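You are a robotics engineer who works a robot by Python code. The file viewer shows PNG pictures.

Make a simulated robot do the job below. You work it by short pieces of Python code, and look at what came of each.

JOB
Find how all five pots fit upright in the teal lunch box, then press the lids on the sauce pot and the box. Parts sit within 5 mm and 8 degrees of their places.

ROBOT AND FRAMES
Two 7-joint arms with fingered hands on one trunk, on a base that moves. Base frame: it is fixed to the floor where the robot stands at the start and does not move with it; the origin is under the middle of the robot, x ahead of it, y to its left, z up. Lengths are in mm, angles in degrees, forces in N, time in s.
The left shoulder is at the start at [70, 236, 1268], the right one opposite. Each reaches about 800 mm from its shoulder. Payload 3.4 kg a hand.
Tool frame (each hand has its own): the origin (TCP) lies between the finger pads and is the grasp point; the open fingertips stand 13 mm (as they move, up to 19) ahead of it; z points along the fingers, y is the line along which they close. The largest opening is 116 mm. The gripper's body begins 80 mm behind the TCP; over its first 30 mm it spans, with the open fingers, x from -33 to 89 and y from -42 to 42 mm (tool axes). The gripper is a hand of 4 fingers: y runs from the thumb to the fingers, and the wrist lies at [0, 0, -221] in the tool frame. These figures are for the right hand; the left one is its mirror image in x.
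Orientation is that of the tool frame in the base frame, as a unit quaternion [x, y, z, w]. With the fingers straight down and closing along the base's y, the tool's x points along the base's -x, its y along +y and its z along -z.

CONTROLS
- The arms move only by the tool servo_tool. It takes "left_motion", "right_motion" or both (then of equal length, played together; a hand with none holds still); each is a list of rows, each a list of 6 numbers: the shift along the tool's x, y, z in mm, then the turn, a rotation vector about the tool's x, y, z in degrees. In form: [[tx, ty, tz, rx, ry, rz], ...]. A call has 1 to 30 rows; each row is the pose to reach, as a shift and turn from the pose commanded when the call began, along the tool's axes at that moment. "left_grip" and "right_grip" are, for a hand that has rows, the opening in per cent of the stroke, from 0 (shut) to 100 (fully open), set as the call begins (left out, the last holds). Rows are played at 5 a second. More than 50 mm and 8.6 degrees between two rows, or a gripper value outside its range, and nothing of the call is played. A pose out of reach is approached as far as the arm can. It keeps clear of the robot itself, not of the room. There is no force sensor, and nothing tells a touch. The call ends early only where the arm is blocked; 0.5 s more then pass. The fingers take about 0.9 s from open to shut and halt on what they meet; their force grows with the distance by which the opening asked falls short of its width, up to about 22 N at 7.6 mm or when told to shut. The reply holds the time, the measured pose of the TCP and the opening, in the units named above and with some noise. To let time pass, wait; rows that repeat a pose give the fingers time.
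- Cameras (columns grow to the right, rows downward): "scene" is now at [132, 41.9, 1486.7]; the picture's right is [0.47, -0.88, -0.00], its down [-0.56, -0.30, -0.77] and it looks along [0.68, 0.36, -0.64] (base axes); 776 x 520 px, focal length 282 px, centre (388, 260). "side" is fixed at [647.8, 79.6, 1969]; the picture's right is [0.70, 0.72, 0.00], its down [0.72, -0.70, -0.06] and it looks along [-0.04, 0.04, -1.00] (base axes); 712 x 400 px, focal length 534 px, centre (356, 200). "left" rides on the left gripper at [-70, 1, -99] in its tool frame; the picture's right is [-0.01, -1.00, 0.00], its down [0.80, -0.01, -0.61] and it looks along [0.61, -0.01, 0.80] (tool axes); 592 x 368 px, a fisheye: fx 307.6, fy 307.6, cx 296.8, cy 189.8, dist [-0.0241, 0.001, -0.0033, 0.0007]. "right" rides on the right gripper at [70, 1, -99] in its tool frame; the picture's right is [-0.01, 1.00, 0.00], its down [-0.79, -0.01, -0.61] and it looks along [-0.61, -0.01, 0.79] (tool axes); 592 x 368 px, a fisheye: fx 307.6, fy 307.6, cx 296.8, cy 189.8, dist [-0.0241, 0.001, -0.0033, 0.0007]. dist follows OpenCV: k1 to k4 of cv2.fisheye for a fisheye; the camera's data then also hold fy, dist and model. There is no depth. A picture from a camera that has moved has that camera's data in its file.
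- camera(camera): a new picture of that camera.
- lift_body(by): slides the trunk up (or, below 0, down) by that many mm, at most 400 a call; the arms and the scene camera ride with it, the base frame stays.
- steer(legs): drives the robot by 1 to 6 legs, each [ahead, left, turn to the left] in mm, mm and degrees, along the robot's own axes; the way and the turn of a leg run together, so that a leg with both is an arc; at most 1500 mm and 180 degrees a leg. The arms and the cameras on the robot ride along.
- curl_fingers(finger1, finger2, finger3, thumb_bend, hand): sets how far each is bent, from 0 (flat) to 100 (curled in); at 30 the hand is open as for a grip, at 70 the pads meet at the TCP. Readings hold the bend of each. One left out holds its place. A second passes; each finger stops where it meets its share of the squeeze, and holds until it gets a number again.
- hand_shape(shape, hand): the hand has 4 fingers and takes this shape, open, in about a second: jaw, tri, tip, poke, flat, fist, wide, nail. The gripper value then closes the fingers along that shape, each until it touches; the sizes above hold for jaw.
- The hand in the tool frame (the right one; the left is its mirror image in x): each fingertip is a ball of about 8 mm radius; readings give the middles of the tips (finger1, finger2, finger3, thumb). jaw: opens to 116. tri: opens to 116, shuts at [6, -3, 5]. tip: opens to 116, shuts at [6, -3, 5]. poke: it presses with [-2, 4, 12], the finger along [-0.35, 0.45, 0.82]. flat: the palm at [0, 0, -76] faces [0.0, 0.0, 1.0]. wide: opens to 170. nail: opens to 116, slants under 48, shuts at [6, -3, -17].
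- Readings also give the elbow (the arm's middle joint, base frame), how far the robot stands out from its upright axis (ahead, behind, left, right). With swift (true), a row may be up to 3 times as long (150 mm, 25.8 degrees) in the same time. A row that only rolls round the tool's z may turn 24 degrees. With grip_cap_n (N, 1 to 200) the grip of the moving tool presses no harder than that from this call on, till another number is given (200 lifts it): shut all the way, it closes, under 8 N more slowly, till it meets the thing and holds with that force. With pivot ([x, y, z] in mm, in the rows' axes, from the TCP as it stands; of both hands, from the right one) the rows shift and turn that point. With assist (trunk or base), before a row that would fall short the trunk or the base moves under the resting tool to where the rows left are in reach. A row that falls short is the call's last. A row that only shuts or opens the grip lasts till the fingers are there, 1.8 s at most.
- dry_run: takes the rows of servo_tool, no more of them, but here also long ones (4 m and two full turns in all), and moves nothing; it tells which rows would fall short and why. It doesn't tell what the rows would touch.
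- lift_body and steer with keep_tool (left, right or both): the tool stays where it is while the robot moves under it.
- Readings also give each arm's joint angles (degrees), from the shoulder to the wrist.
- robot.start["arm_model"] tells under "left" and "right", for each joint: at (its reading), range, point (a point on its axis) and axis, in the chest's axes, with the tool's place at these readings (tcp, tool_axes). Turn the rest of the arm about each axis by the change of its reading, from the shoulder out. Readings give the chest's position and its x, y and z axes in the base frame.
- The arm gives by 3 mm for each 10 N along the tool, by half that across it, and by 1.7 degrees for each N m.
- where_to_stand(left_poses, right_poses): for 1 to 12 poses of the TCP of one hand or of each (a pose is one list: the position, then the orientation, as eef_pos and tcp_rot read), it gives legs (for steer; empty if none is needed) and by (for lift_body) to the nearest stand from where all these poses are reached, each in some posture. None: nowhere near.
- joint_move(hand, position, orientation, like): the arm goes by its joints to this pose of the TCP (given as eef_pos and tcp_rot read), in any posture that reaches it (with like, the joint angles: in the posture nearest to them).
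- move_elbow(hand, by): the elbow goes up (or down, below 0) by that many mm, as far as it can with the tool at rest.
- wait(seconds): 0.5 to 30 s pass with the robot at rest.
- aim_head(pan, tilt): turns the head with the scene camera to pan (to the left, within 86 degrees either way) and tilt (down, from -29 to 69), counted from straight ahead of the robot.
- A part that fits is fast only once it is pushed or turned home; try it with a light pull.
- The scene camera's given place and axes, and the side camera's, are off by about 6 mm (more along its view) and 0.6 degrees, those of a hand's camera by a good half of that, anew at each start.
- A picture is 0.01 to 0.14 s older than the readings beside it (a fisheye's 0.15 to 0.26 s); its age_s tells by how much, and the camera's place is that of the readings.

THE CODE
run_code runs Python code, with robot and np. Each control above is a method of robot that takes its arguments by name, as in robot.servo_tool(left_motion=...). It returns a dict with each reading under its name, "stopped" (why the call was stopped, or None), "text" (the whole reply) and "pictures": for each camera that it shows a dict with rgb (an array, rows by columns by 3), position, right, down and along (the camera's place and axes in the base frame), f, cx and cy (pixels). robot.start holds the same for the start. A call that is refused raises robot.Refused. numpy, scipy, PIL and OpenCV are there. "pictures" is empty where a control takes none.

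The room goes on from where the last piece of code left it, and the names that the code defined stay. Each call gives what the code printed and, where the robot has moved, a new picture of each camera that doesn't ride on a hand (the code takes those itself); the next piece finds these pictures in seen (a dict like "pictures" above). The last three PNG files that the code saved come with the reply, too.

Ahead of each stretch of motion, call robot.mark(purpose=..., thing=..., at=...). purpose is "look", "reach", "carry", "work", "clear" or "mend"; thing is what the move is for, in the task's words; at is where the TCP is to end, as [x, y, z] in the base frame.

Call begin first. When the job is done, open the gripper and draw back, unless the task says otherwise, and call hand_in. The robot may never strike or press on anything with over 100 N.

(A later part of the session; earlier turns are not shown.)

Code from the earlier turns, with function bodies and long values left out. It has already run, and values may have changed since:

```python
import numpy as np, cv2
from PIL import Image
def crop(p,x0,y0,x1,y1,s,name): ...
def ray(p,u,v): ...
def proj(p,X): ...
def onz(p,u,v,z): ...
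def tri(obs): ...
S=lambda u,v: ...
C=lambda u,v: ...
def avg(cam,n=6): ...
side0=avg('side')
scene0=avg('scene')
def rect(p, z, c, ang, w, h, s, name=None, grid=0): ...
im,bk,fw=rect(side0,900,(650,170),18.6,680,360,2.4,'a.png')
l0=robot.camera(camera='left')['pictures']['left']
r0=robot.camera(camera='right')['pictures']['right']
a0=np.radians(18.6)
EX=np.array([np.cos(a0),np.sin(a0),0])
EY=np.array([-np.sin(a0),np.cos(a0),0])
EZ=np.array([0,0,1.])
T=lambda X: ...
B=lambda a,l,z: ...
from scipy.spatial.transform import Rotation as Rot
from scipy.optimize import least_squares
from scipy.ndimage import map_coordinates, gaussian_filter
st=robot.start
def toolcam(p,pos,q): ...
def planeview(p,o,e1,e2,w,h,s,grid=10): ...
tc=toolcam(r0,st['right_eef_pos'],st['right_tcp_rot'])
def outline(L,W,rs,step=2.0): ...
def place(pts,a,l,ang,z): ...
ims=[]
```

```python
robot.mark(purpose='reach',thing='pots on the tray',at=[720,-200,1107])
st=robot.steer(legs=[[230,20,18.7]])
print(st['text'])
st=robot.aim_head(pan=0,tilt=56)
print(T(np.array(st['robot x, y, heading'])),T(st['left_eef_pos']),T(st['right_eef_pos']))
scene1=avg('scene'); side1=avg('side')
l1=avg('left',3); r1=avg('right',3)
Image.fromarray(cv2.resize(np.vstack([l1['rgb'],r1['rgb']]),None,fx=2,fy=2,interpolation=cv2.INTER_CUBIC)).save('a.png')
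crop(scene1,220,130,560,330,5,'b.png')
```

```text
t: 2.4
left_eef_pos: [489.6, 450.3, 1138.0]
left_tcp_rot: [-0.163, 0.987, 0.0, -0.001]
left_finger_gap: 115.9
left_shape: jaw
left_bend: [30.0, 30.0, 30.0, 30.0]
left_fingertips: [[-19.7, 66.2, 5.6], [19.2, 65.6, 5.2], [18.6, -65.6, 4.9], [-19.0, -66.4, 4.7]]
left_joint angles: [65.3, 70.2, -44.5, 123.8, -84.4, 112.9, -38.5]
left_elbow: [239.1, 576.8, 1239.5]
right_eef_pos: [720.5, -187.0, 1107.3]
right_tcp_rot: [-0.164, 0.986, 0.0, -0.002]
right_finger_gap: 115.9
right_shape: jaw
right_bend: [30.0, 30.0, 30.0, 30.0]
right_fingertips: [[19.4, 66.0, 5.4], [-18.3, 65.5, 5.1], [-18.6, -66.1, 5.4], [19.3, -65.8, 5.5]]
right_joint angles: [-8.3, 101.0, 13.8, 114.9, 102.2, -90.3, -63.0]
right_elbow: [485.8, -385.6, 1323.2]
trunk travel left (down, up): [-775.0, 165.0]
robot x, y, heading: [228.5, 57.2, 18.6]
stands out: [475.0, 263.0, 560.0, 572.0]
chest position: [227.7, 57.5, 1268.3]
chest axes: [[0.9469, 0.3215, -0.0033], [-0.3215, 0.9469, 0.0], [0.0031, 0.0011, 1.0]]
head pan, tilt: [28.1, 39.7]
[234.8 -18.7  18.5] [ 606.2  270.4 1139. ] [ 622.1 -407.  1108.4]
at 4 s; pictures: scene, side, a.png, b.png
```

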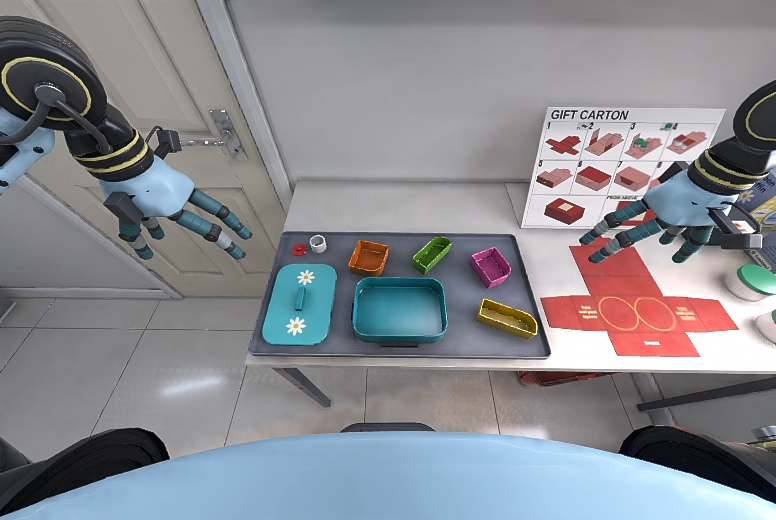

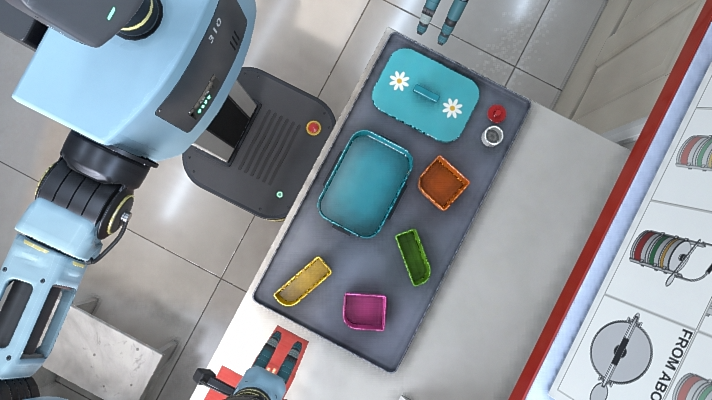

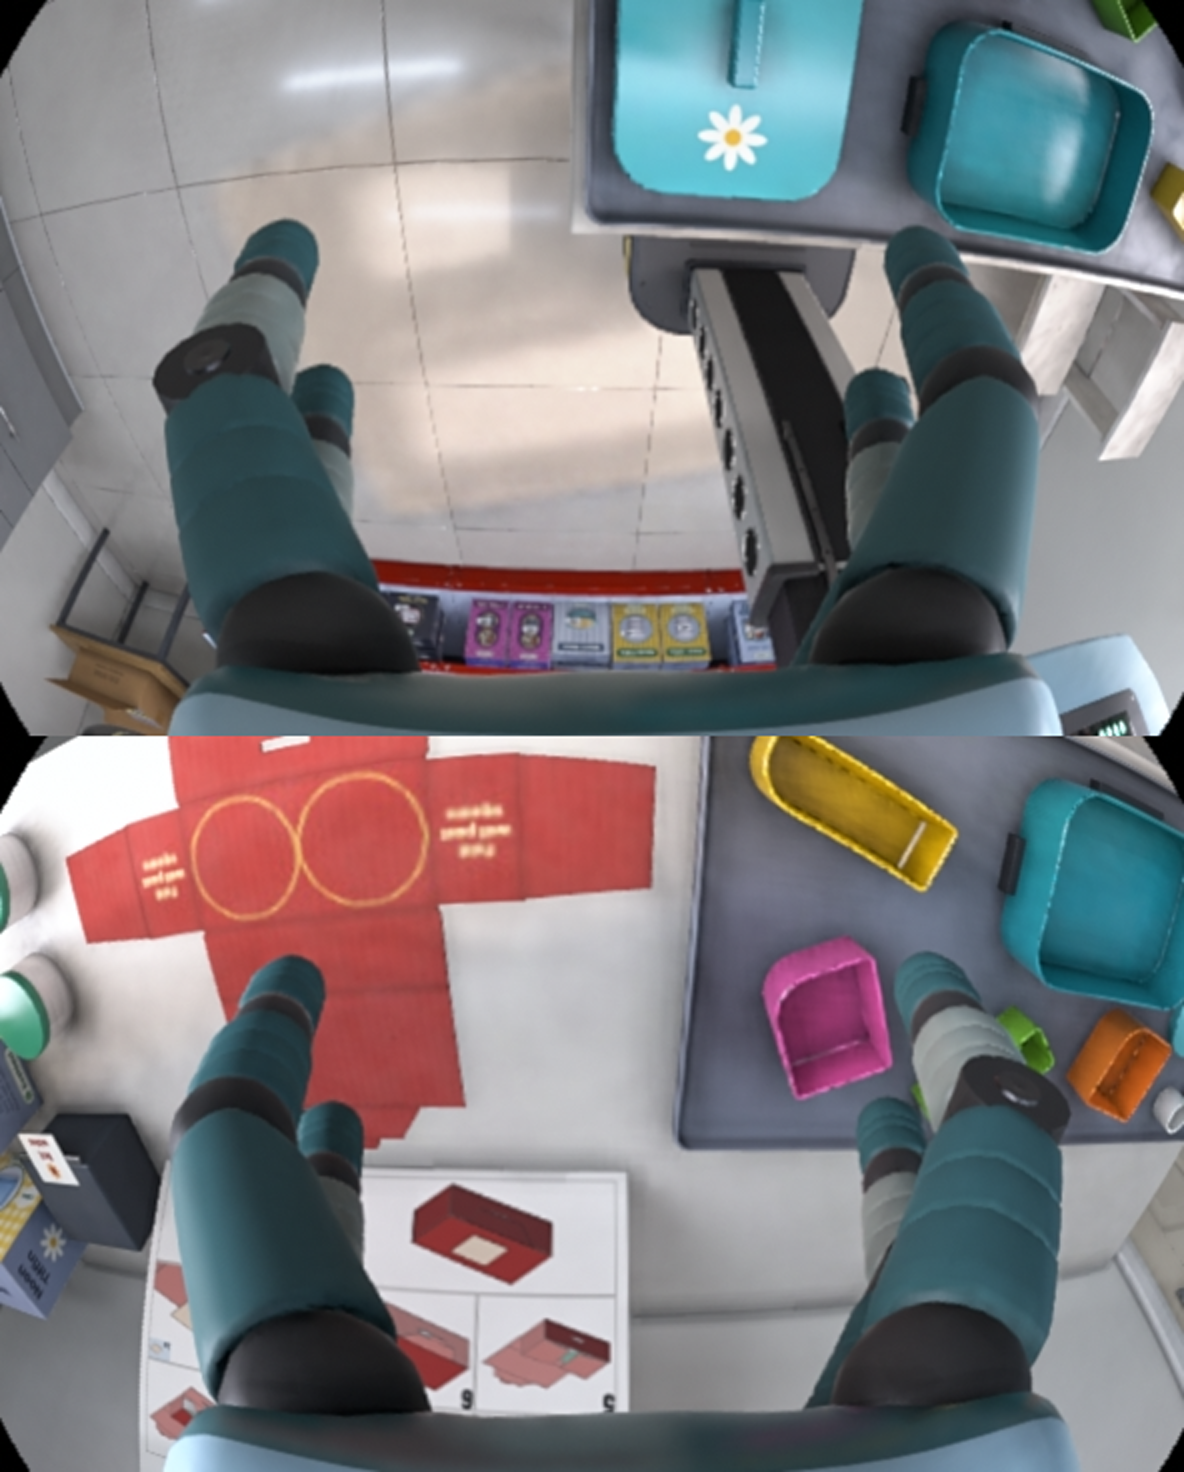

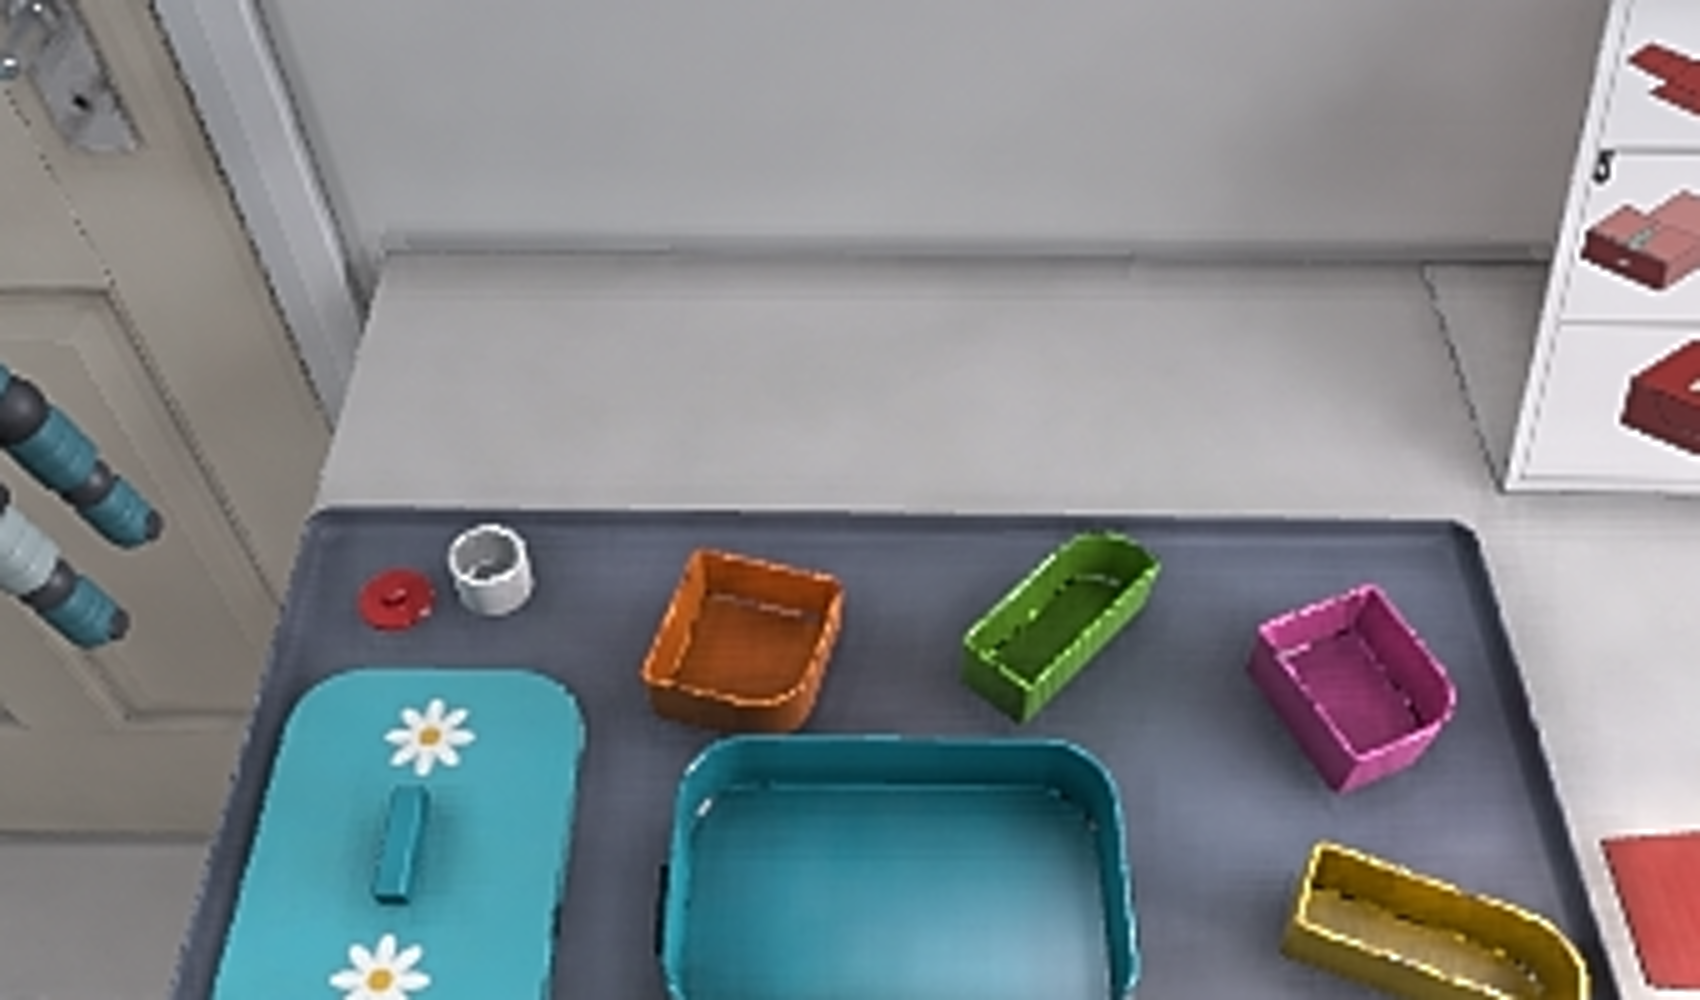

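```python
def ballpts(p,c,r):
    o=np.array(p['position']); d=np.array(c,float)-o; D=np.linalg.norm(d); d/=D
    e1=np.cross(d,[0.3,0.2,1]); e1/=np.linalg.norm(e1); e2=np.cross(d,e1); t=np.linspace(0,2*np.pi,60)
    return proj(p,np.array(c)-d*r*r/D+r*np.sqrt(1-(r/D)**2)*(np.cos(t)[:,None]*e1+np.sin(t)[:,None]*e2))
def zoom(p,x0,y0,x1,y1,s,curves=(),col=(255,0,0)):
    pad=200
    im=cv2.copyMakeBorder(p['rgb'],pad,pad,pad,pad,cv2.BORDER_CONSTANT)[y0+pad:y1+pad,x0+pad:x1+pad]
    im=cv2.resize(im,None,fx=s,fy=s,interpolation=cv2.INTER_CUBIC)
    for c in curves:
        q=(np.asarray(c)-[x0,y0]+.5)*s-.5
        for u,v in q:
            if 0<=u<im.shape[1] and 0<=v<im.shape[0]: cv2.circle(im,(int(round(u)),int(round(v))),1,col,-1)
    return im
def nomcam(hand):
    p=dict(position=np.array([70,1,-99.]))
    return p
rows=[]
TC={}
for hand,pp in(('left',l1),('right',r1)):
    tc=toolcam(pp,st[hand+'_eef_pos'],st[hand+'_tcp_rot']); TC[hand]=tc
    print(hand,{k:np.round(tc[k],4).tolist() for k in('position','right','down','along')})
    ims=[]
    for c in st[hand+'_fingertips']:
        u,v=proj(tc,np.array(c)).round().astype(int); print(c,u,v)
        ims.append(zoom(tc,u-40,v-40,u+40,v+40,5,[ballpts(tc,c,8)]))
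    rows.append(np.hstack(ims))
Image.fromarray(np.vstack(rows)).save('a.png')
print(st['text'])
for i in range(3):
    r=robot.camera(camera='right'); print(r['right_eef_pos'],r['right_tcp_rot'],r['pictures']['right']['position'],r['right_fingertips'])
```

```text
left {'position': [-71.1537, 0.8348, -97.8403], 'right': [-0.0113, -0.9999, 0.0007], 'down': [0.7949, -0.0094, -0.6065], 'along': [0.6066, -0.0063, 0.7951]}
[-19.7, 66.2, 5.6] 137 135
[19.2, 65.6, 5.2] 159 208
[18.6, -65.6, 4.9] 433 210
[-19.0, -66.4, 4.7] 458 141
right {'position': [69.854, 0.9862, -98.2415], 'right': [-0.01, 1.0, -0.0012], 'down': [-0.7939, -0.0086, -0.608], 'along': [-0.6081, -0.0051, 0.7939]}
[19.4, 66.0, 5.4] 456 133
[-18.3, 65.5, 5.1] 434 204
[-18.6, -66.1, 5.4] 158 206
[19.3, -65.8, 5.5] 137 136
t: 3.7
left_eef_pos: [488.3, 449.6, 1139.0]
left_tcp_rot: [-0.163, 0.987, 0.0, -0.001]
left_finger_gap: 115.9
left_shape: jaw
left_bend: [30.0, 30.0, 30.0, 30.0]
left_fingertips: [[-19.7, 66.2, 5.6], [19.2, 65.6, 5.2], [18.6, -65.6, 4.9], [-19.0, -66.4, 4.7]]
left_joint angles: [65.3, 70.3, -44.4, 123.8, -84.4, 112.9, -38.5]
left_elbow: [239.1, 576.8, 1239.5]
right_eef_pos: [719.4, -187.3, 1108.4]
right_tcp_rot: [-0.163, 0.987, -0.001, -0.001]
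right_finger_gap: 115.9
right_shape: jaw
right_bend: [30.0, 30.0, 30.0, 30.0]
right_fingertips: [[19.4, 66.0, 5.4], [-18.3, 65.5, 5.1], [-18.6, -66.1, 5.4], [19.3, -65.8, 5.5]]
right_joint angles: [-8.2, 100.9, 13.8, 114.9, 102.1, -90.3, -63.0]
right_elbow: [486.4, -389.0, 1319.1]
trunk travel left (down, up): [-775.0, 165.0]
robot x, y, heading: [228.5, 57.2, 18.5]
stands out: [474.0, 263.0, 560.0, 572.0]
chest position: [225.6, 57.4, 1268.3]
chest axes: [[0.947, 0.3213, -0.002], [-0.3213, 0.947, 0.0002], [0.0019, 0.0004, 1.0]]
head pan, tilt: [0.1, 55.9]
Traceback (most recent call last):
  File "code7", line 31, in <module>
    r=robot.camera(camera='right'); print(r['right_eef_pos'],r['right_tcp_rot'],r['pictures']['right']['position'],r['right_fingertips'])
                                          ~^^^^^^^^^^^^^^^^^
KeyError: 'right_eef_pos'
at 4 s; pictures: a.png
```

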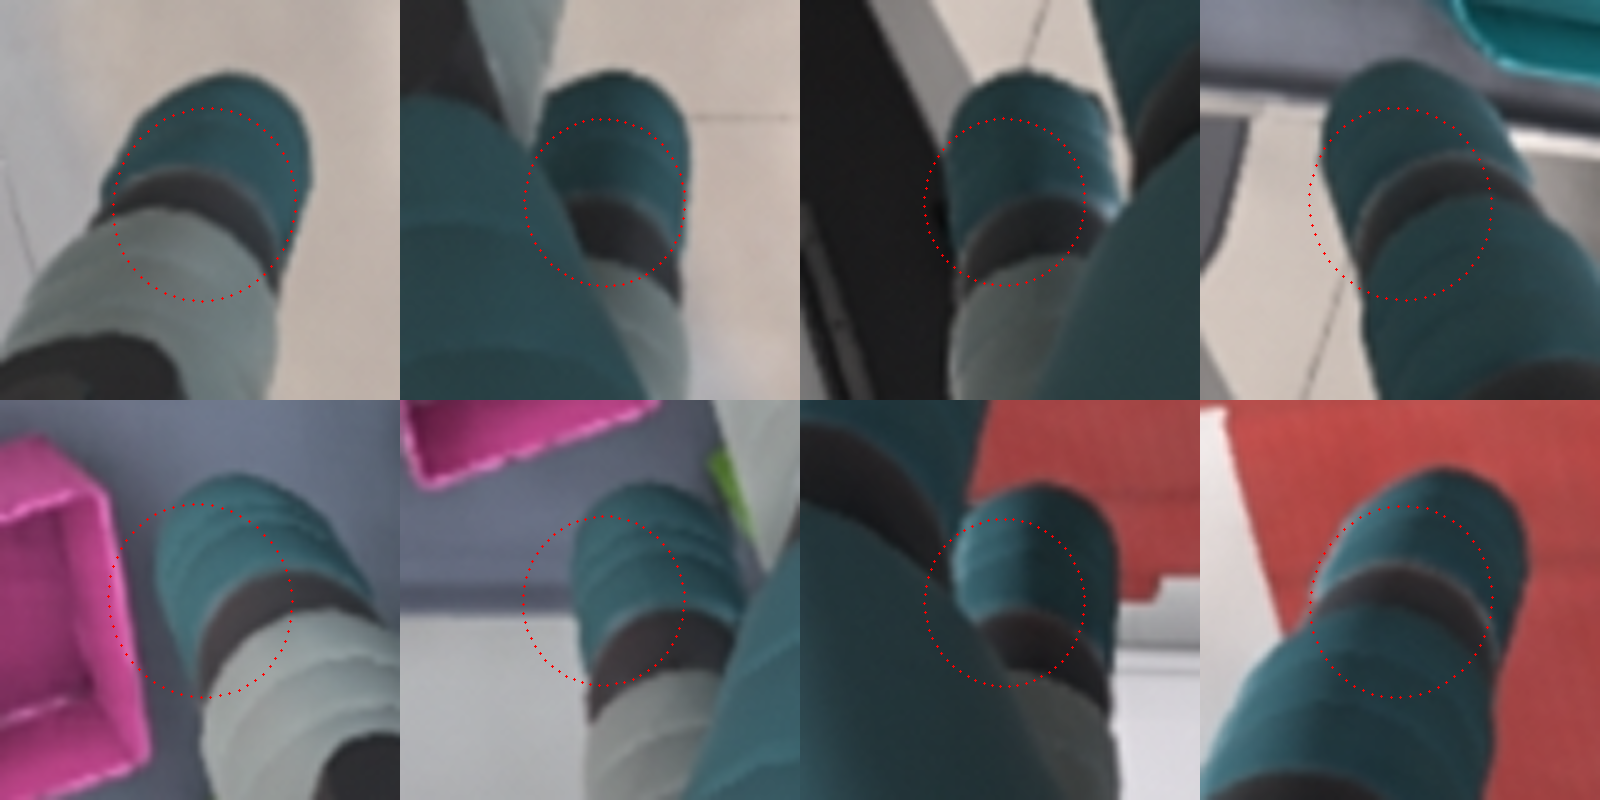

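```python
from scipy.spatial import ConvexHull
import copy
def chroma(rgb,n):
    r,g,b=[rgb[...,i].astype(np.float32) for i in range(3)]
    return dict(orange=r-b,yellow=(r+g)/2-b,green=g-b,pink=r-g,box=(g+b)/2-r,lid=(g+b)/2-r,red=r-(g+b)/2,sauce=(r+g+b)/3)[n]
# pots: local x along L; round corner at index given
OBJ=dict(yellow=dict(a=593,l=-274,ang=-113.2,L=119,W=41,k=0),
 green=dict(a=766,l=-126,ang=-42.3,L=106,W=42.5,k=0),
 pink=dict(a=727,l=-267,ang=-65.7,L=68,W=80,k=3),
 orange=dict(a=748,l=32,ang=-104.4,L=79,W=83,k=3),
 box=dict(a=612.3,l=-40.7,ang=-90,L=197,W=138,k=-1))
G=dict(rp=27,zp=900,z0=864,rb=32,zb=914)
CAM={c:np.zeros(6) for c in('side','scene','left','right')}
def fix(p,cam,d=None,extra=None):
    d=CAM[cam] if d is None else d
    if extra is not None: d=d+extra
    R=np.stack([p['right'],p['down'],p['along']],1); U,_,Vt=np.linalg.svd(R); R=U@Vt
    q=dict(p); q['position']=np.array(p['position'])+R@d[:3]
    R=R@Rot.from_rotvec(np.radians(d[3:])).as_matrix()
    q['right'],q['down'],q['along']=R.T
    return q
def shape(n,o,g,inset=0):
    if n in('box','lid'): rs=[g['rb']-inset]*4
    else:
        rs=[0.5]*4; rs[o['k']]=g['rp']-inset
    return outline(o['L']-2*inset,o['W']-2*inset,rs)
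def model(n,o,g):
    pts,ns=shape(n,o,g)
    zt=g['zb'] if n=='box' else g['zp']
    return np.vstack([place(pts,o['a'],o['l'],o['ang'],np.full(len(pts),zt)),place(pts,o['a'],o['l'],o['ang'],np.full(len(pts),g['z0']))]),len(pts)
VIEWS=[('side',side1,list(OBJ)),('scene',scene0,list(OBJ)),('scene',scene1,list(OBJ)),('left',l1,['box']),('right',r1,['yellow','pink','orange','box'])]
def show(view,names=None,s=4,box=None):
    cam,p,ns=view; q=fix(p,cam); cs=[proj(q,model(n,OBJ[n],G)[0]) for n in (names or ns)]
    al=np.vstack(cs); 
    x0,y0=np.maximum(al.min(0)-12,0).astype(int); x1,y1=np.minimum(al.max(0)+12,p['rgb'].shape[1::-1]).astype(int)
    if box: x0,y0,x1,y1=box
    return zoom(p,x0,y0,x1,y1,s,cs)
Image.fromarray(show(VIEWS[2],s=7)).save('a.png'); Image.fromarray(show(VIEWS[4],s=6)).save('b.png'); Image.fromarray(show(VIEWS[3],s=6)).save('c.png')
```

```text
at 4 s; pictures: a.png, b.png, c.png
```

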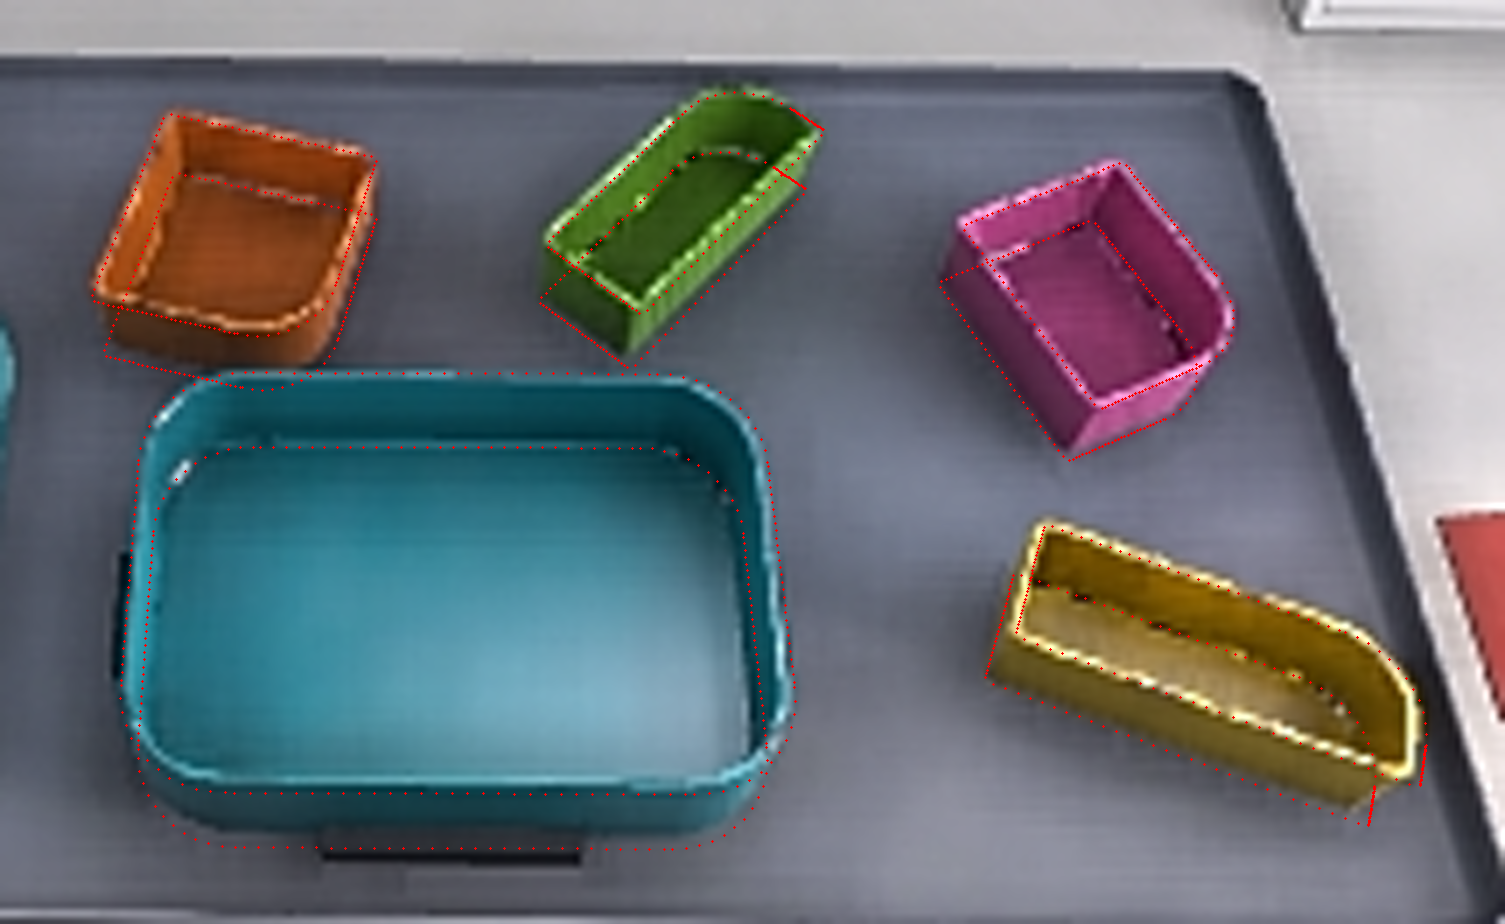

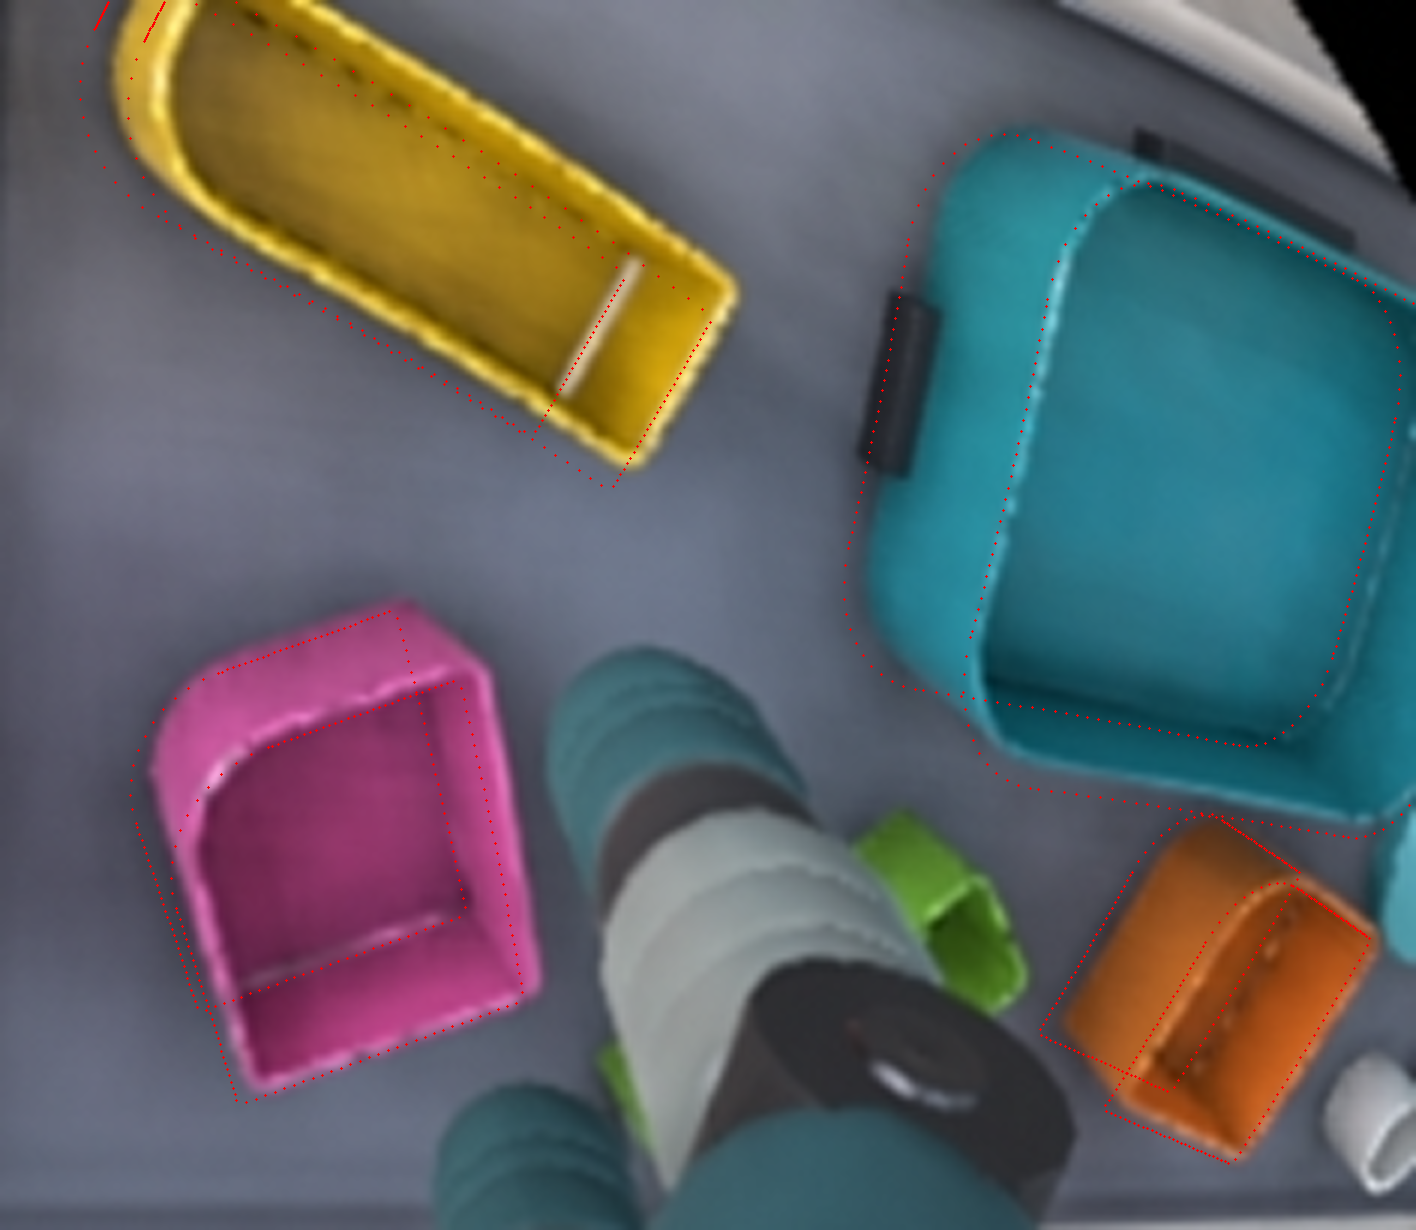

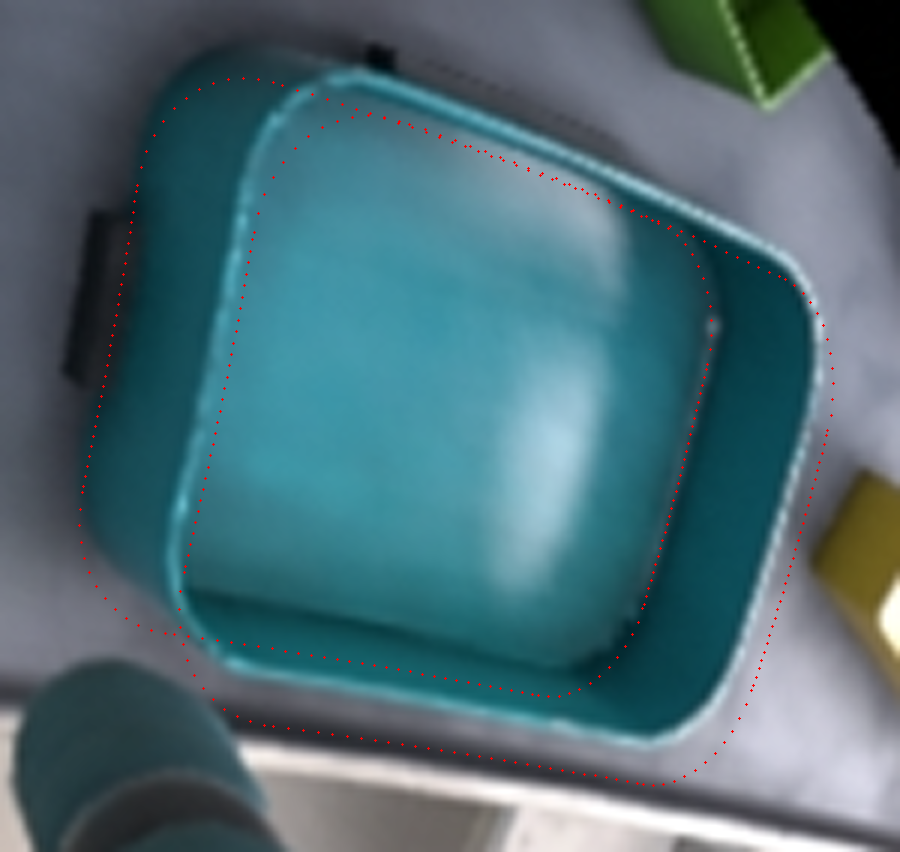

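```python
G.update(tp=1.0,tb=1.0,fz=0.,fr=8.,fy=0.)
def model(n,o,g):
    pts,ns=shape(n,o,g)
    zt=g['zb'] if n=='box' else g['zp']; t=g['tb'] if n=='box' else g['tp']
    pb,_=shape(n,o,g); pb=pb*np.array([1-2*t/o['L'],1-2*t/o['W']])
    return np.vstack([place(pts,o['a'],o['l'],o['ang'],np.full(len(pts),zt+o.get('dz',0))),place(pb,o['a'],o['l'],o['ang'],np.full(len(pts),g['z0']+o.get('dz',0)))]),len(pts)
def pincoords(q,X):
    X=X-q['position']; z=X@q['along']; return np.stack([X@q['right']/z,X@q['down']/z],1)
def silpts(q,X,n1):
    h=ConvexHull(pincoords(q,X)); eq=h.equations; pc=pincoords(q,X)
    d=(pc@eq[:,:2].T+eq[:,2]).max(1); idx=np.where(d>-1e-5)[0]
    uv=proj(q,X); c=uv.mean(0); out=[]
    for i in idx:
        b=(i//n1)*n1; i0=b+(i-b-1)%n1; i1=b+(i-b+1)%n1
        if d[i0]<-1e-5 or d[i1]<-1e-5: continue
        t0=uv[i]-uv[i0]; t1=uv[i1]-uv[i]
        if t0@t1<0.9*np.linalg.norm(t0)*np.linalg.norm(t1): continue
        t=t0+t1; nn=np.array([t[1],-t[0]])/np.linalg.norm(t)
        if nn@(uv[i]-c)<0: nn=-nn
        out.append((i,uv[i],nn))
    return out
def search(ch,uv,nn,R,thr):
    s=np.arange(-R-1,R+1.01,.25); pts=uv+s[:,None]*nn
    if pts.min()<1 or pts[:,0].max()>ch.shape[1]-2 or pts[:,1].max()>ch.shape[0]-2: return None
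    tt=np.array([-nn[1],nn[0]])
    v=np.mean([map_coordinates(ch,(pts+k*tt)[:,::-1].T,order=1) for k in(-.8,0,.8)],0)
    g=v[:-8]-v[8:]; i=np.argmax(g)
    if g[i]<thr or i==0 or i==len(g)-1: return None
    w=np.clip(g-0.7*g[i],0,None); w[np.abs(np.arange(len(g))-i)>5]=0
    return uv+(w@s[4:-4])/w.sum()*nn
def measure(views,R):
    M=[]
    for vi,(cam,p,ns) in enumerate(views):
        q=fix(p,cam)
        for n in ns:
            if n not in p.setdefault('_ch',{}): p['_ch'][n]=gaussian_filter(chroma(p['rgb'],n),.5)
            X,n1=model(n,OBJ[n],G); I=[];U=[];N=[]; last=None
            for i,uv,nn in silpts(q,X,n1):
                if last is not None and np.linalg.norm(uv-last)<1.5: continue
                if 'mask' in p and 0<=uv[0]<p['mask'].shape[1] and 0<=uv[1]<p['mask'].shape[0] and p['mask'][int(uv[1]),int(uv[0])]: continue
                e=search(p['_ch'][n],uv,nn,R*(1 if cam in('side','scene') else 2),18)
                if e is None: continue
                I.append(i);U.append(e);N.append(nn);last=uv
            if I: M.append((vi,n,np.array(I),np.array(U),np.array(N)))
    return M
# fingertip edge points
TIPS=[]
def tipedges(hand,p,s_,off,which=range(4),arc=(-75,75)):
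    tc=toolcam(p,s_[hand+'_eef_pos'],s_[hand+'_tcp_rot'])
    for k in('position','right','down','along'): tc[k]=TCN[hand][k]
    g=p['rgb'].astype(np.float32); ch=gaussian_filter((g[...,1]-g[...,0])-0.25*g[...,0],.5); out=[]
    for j in which:
        c=np.array(s_[hand+'_fingertips'][j]); b=ballpts(tc,c,7.6)+off; m=b.mean(0); E=[]
        for uv in b:
            nn=(uv-m)/np.linalg.norm(uv-m); a=np.degrees(np.arctan2(nn[0],-nn[1]))*(1 if m[0]<297 else -1)
            if -15<a<85:
                e=search(ch,uv,nn,4,8)
                if e is not None: E.append(e)
        TIPS.append((hand,c,np.array(E))); out.append(zoom(p,int(m[0])-40,int(m[1])-40,int(m[0])+40,int(m[1])+40,5,[np.array(E)]))
    return np.hstack(out)
TCN={}
for h,sg in(('left',-1),('right',1)):
    TCN[h]=dict(TC[h]); TCN[h]['position']=np.array([70.*sg,1,-98.7])
Image.fromarray(np.vstack([tipedges('left',l1,st,np.array([3,-9])),tipedges('right',r1,st,np.array([8,-8]))])).save('a.png')
def tipres(g,cams):
    r=[]
    for h,c,E in TIPS:
        q=fix(TCN[h],h,cams[h]); cc=c+np.array([0,np.sign(c[1])*g['fy'],g['fz']])
        for u,v in E:
            o,d=ray(q,u,v); r.append((np.linalg.norm(np.cross(cc-o,d))-g['fr'])/0.8)
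    return np.array(r)
GP=dict(rp=(27,5),zp=(900,20),z0=(864,20),rb=(32,5),zb=(914,20),tp=(1,3),tb=(1,3),fz=(0,3),fr=(8,1),fy=(0,.7))
EXTRA={}
def solve(views,M,objs,cams,gs,okeys=('a','l','ang','L','W'),pts=()):
    hv=[i for i,v in enumerate(views) if v[0]!='side']
    x0=np.concatenate([[OBJ[n][k] for n in objs for k in okeys],[G[k] for k in gs]]+[CAM[c] for c in cams]+[np.zeros(6*len(hv))])
    def un(x):
        O={n:dict(OBJ[n]) for n in OBJ}; g=dict(G); C=dict(CAM); i=0
        for n in objs:
            for k in okeys: O[n][k]=x[i]; i+=1
        for k in gs: g[k]=x[i]; i+=1
        for c in cams: C[c]=x[i:i+6]; i+=6
        E={v:x[i+6*j:i+6*j+6] for j,v in enumerate(hv)}
        return O,g,C,E
    cache={}
    def f(x):
        O,g,C,E=un(x); r=[]; Q={}
        for vi,n,I,U,N in M:
            if vi not in Q: Q[vi]=fix(views[vi][1],views[vi][0],C[views[vi][0]],E.get(vi))
            key=(n,tuple(O[n].values()),tuple(g.values()))
            if key not in cache: cache[key]=model(n,O[n],g)[0]
            e=((proj(Q[vi],cache[key][I])-U)*N).sum(1)
            r.append(np.sign(e)*np.sqrt(0.25*np.log1p(e*e/0.25))/1.0)
        if any(c in cams for c in('left','right')):
            e=tipres(g,C); r.append(np.sign(e)*np.sqrt(np.log1p(e*e)))
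        for c in cams:
            s=[4,4,6,.45,.45,.45] if c in('side','scene') else [2.3,2.3,3,.25,.25,.25]
            r.append(C[c]/s)
        for v in hv: r.append(E[v]/[.4,.4,.4,.05,.05,.05])
        r.append([(g[k]-GP[k][0])/GP[k][1] for k in gs])
        return np.concatenate(r)
    s=least_squares(f,x0,x_scale=1.0,max_nfev=12)
    O,g,C,E=un(s.x); OBJ.update(O); G.update(g); CAM.update(C)
    return s
def report():
    for n,o in OBJ.items(): print(n,{k:round(float(v),2) for k,v in o.items()})
    print({k:round(float(v),2) for k,v in G.items()}); print({k:np.round(v,2).tolist() for k,v in CAM.items()})
import time
for R in(4,3,2,1.5):
    t=time.time(); M=measure(VIEWS,R); s=solve(VIEWS,M,list(OBJ),list(CAM),list(GP)); print(R,len(s.fun),s.cost,time.time()-t)
report()
Image.fromarray(show(VIEWS[2],s=7)).save('b.png'); Image.fromarray(show(VIEWS[4],s=6)).save('c.png')
```

```text
4 1733 78.69846368407924 19.7920880317688
3 1729 74.02534252079145 19.35815930366516
2 1717 64.82458309803387 20.462727069854736
1.5 1690 51.09570256868978 25.506532430648804
yellow {'a': 592.82, 'l': -273.87, 'ang': -112.54, 'L': 120.37, 'W': 45.04, 'k': 0.0}
green {'a': 768.6, 'l': -126.51, 'ang': -43.06, 'L': 109.83, 'W': 45.74, 'k': 0.0}
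pink {'a': 727.85, 'l': -268.77, 'ang': -67.1, 'L': 70.47, 'W': 85.9, 'k': 3.0}
orange {'a': 751.4, 'l': 32.32, 'ang': -105.96, 'L': 80.5, 'W': 85.41, 'k': 3.0}
box {'a': 614.85, 'l': -40.33, 'ang': -90.99, 'L': 199.44, 'W': 139.72, 'k': -1.0}
{'rp': 28.43, 'zp': 898.14, 'z0': 864.12, 'rb': 33.33, 'zb': 906.49, 'tp': 2.15, 'tb': 1.45, 'fz': 1.48, 'fr': 7.32, 'fy': 0.35}
{'side': [0.46, 0.35, -1.21, -0.03, 0.09, 0.43], 'scene': [-3.79, 5.45, -6.33, 0.4, 0.32, 0.15], 'left': [-1.25, 2.0, 0.29, -0.29, 0.02, 0.25], 'right': [-3.52, 2.22, 1.36, -0.23, -0.32, -0.0]}
at 4 s; pictures: a.png, b.png, c.png
```

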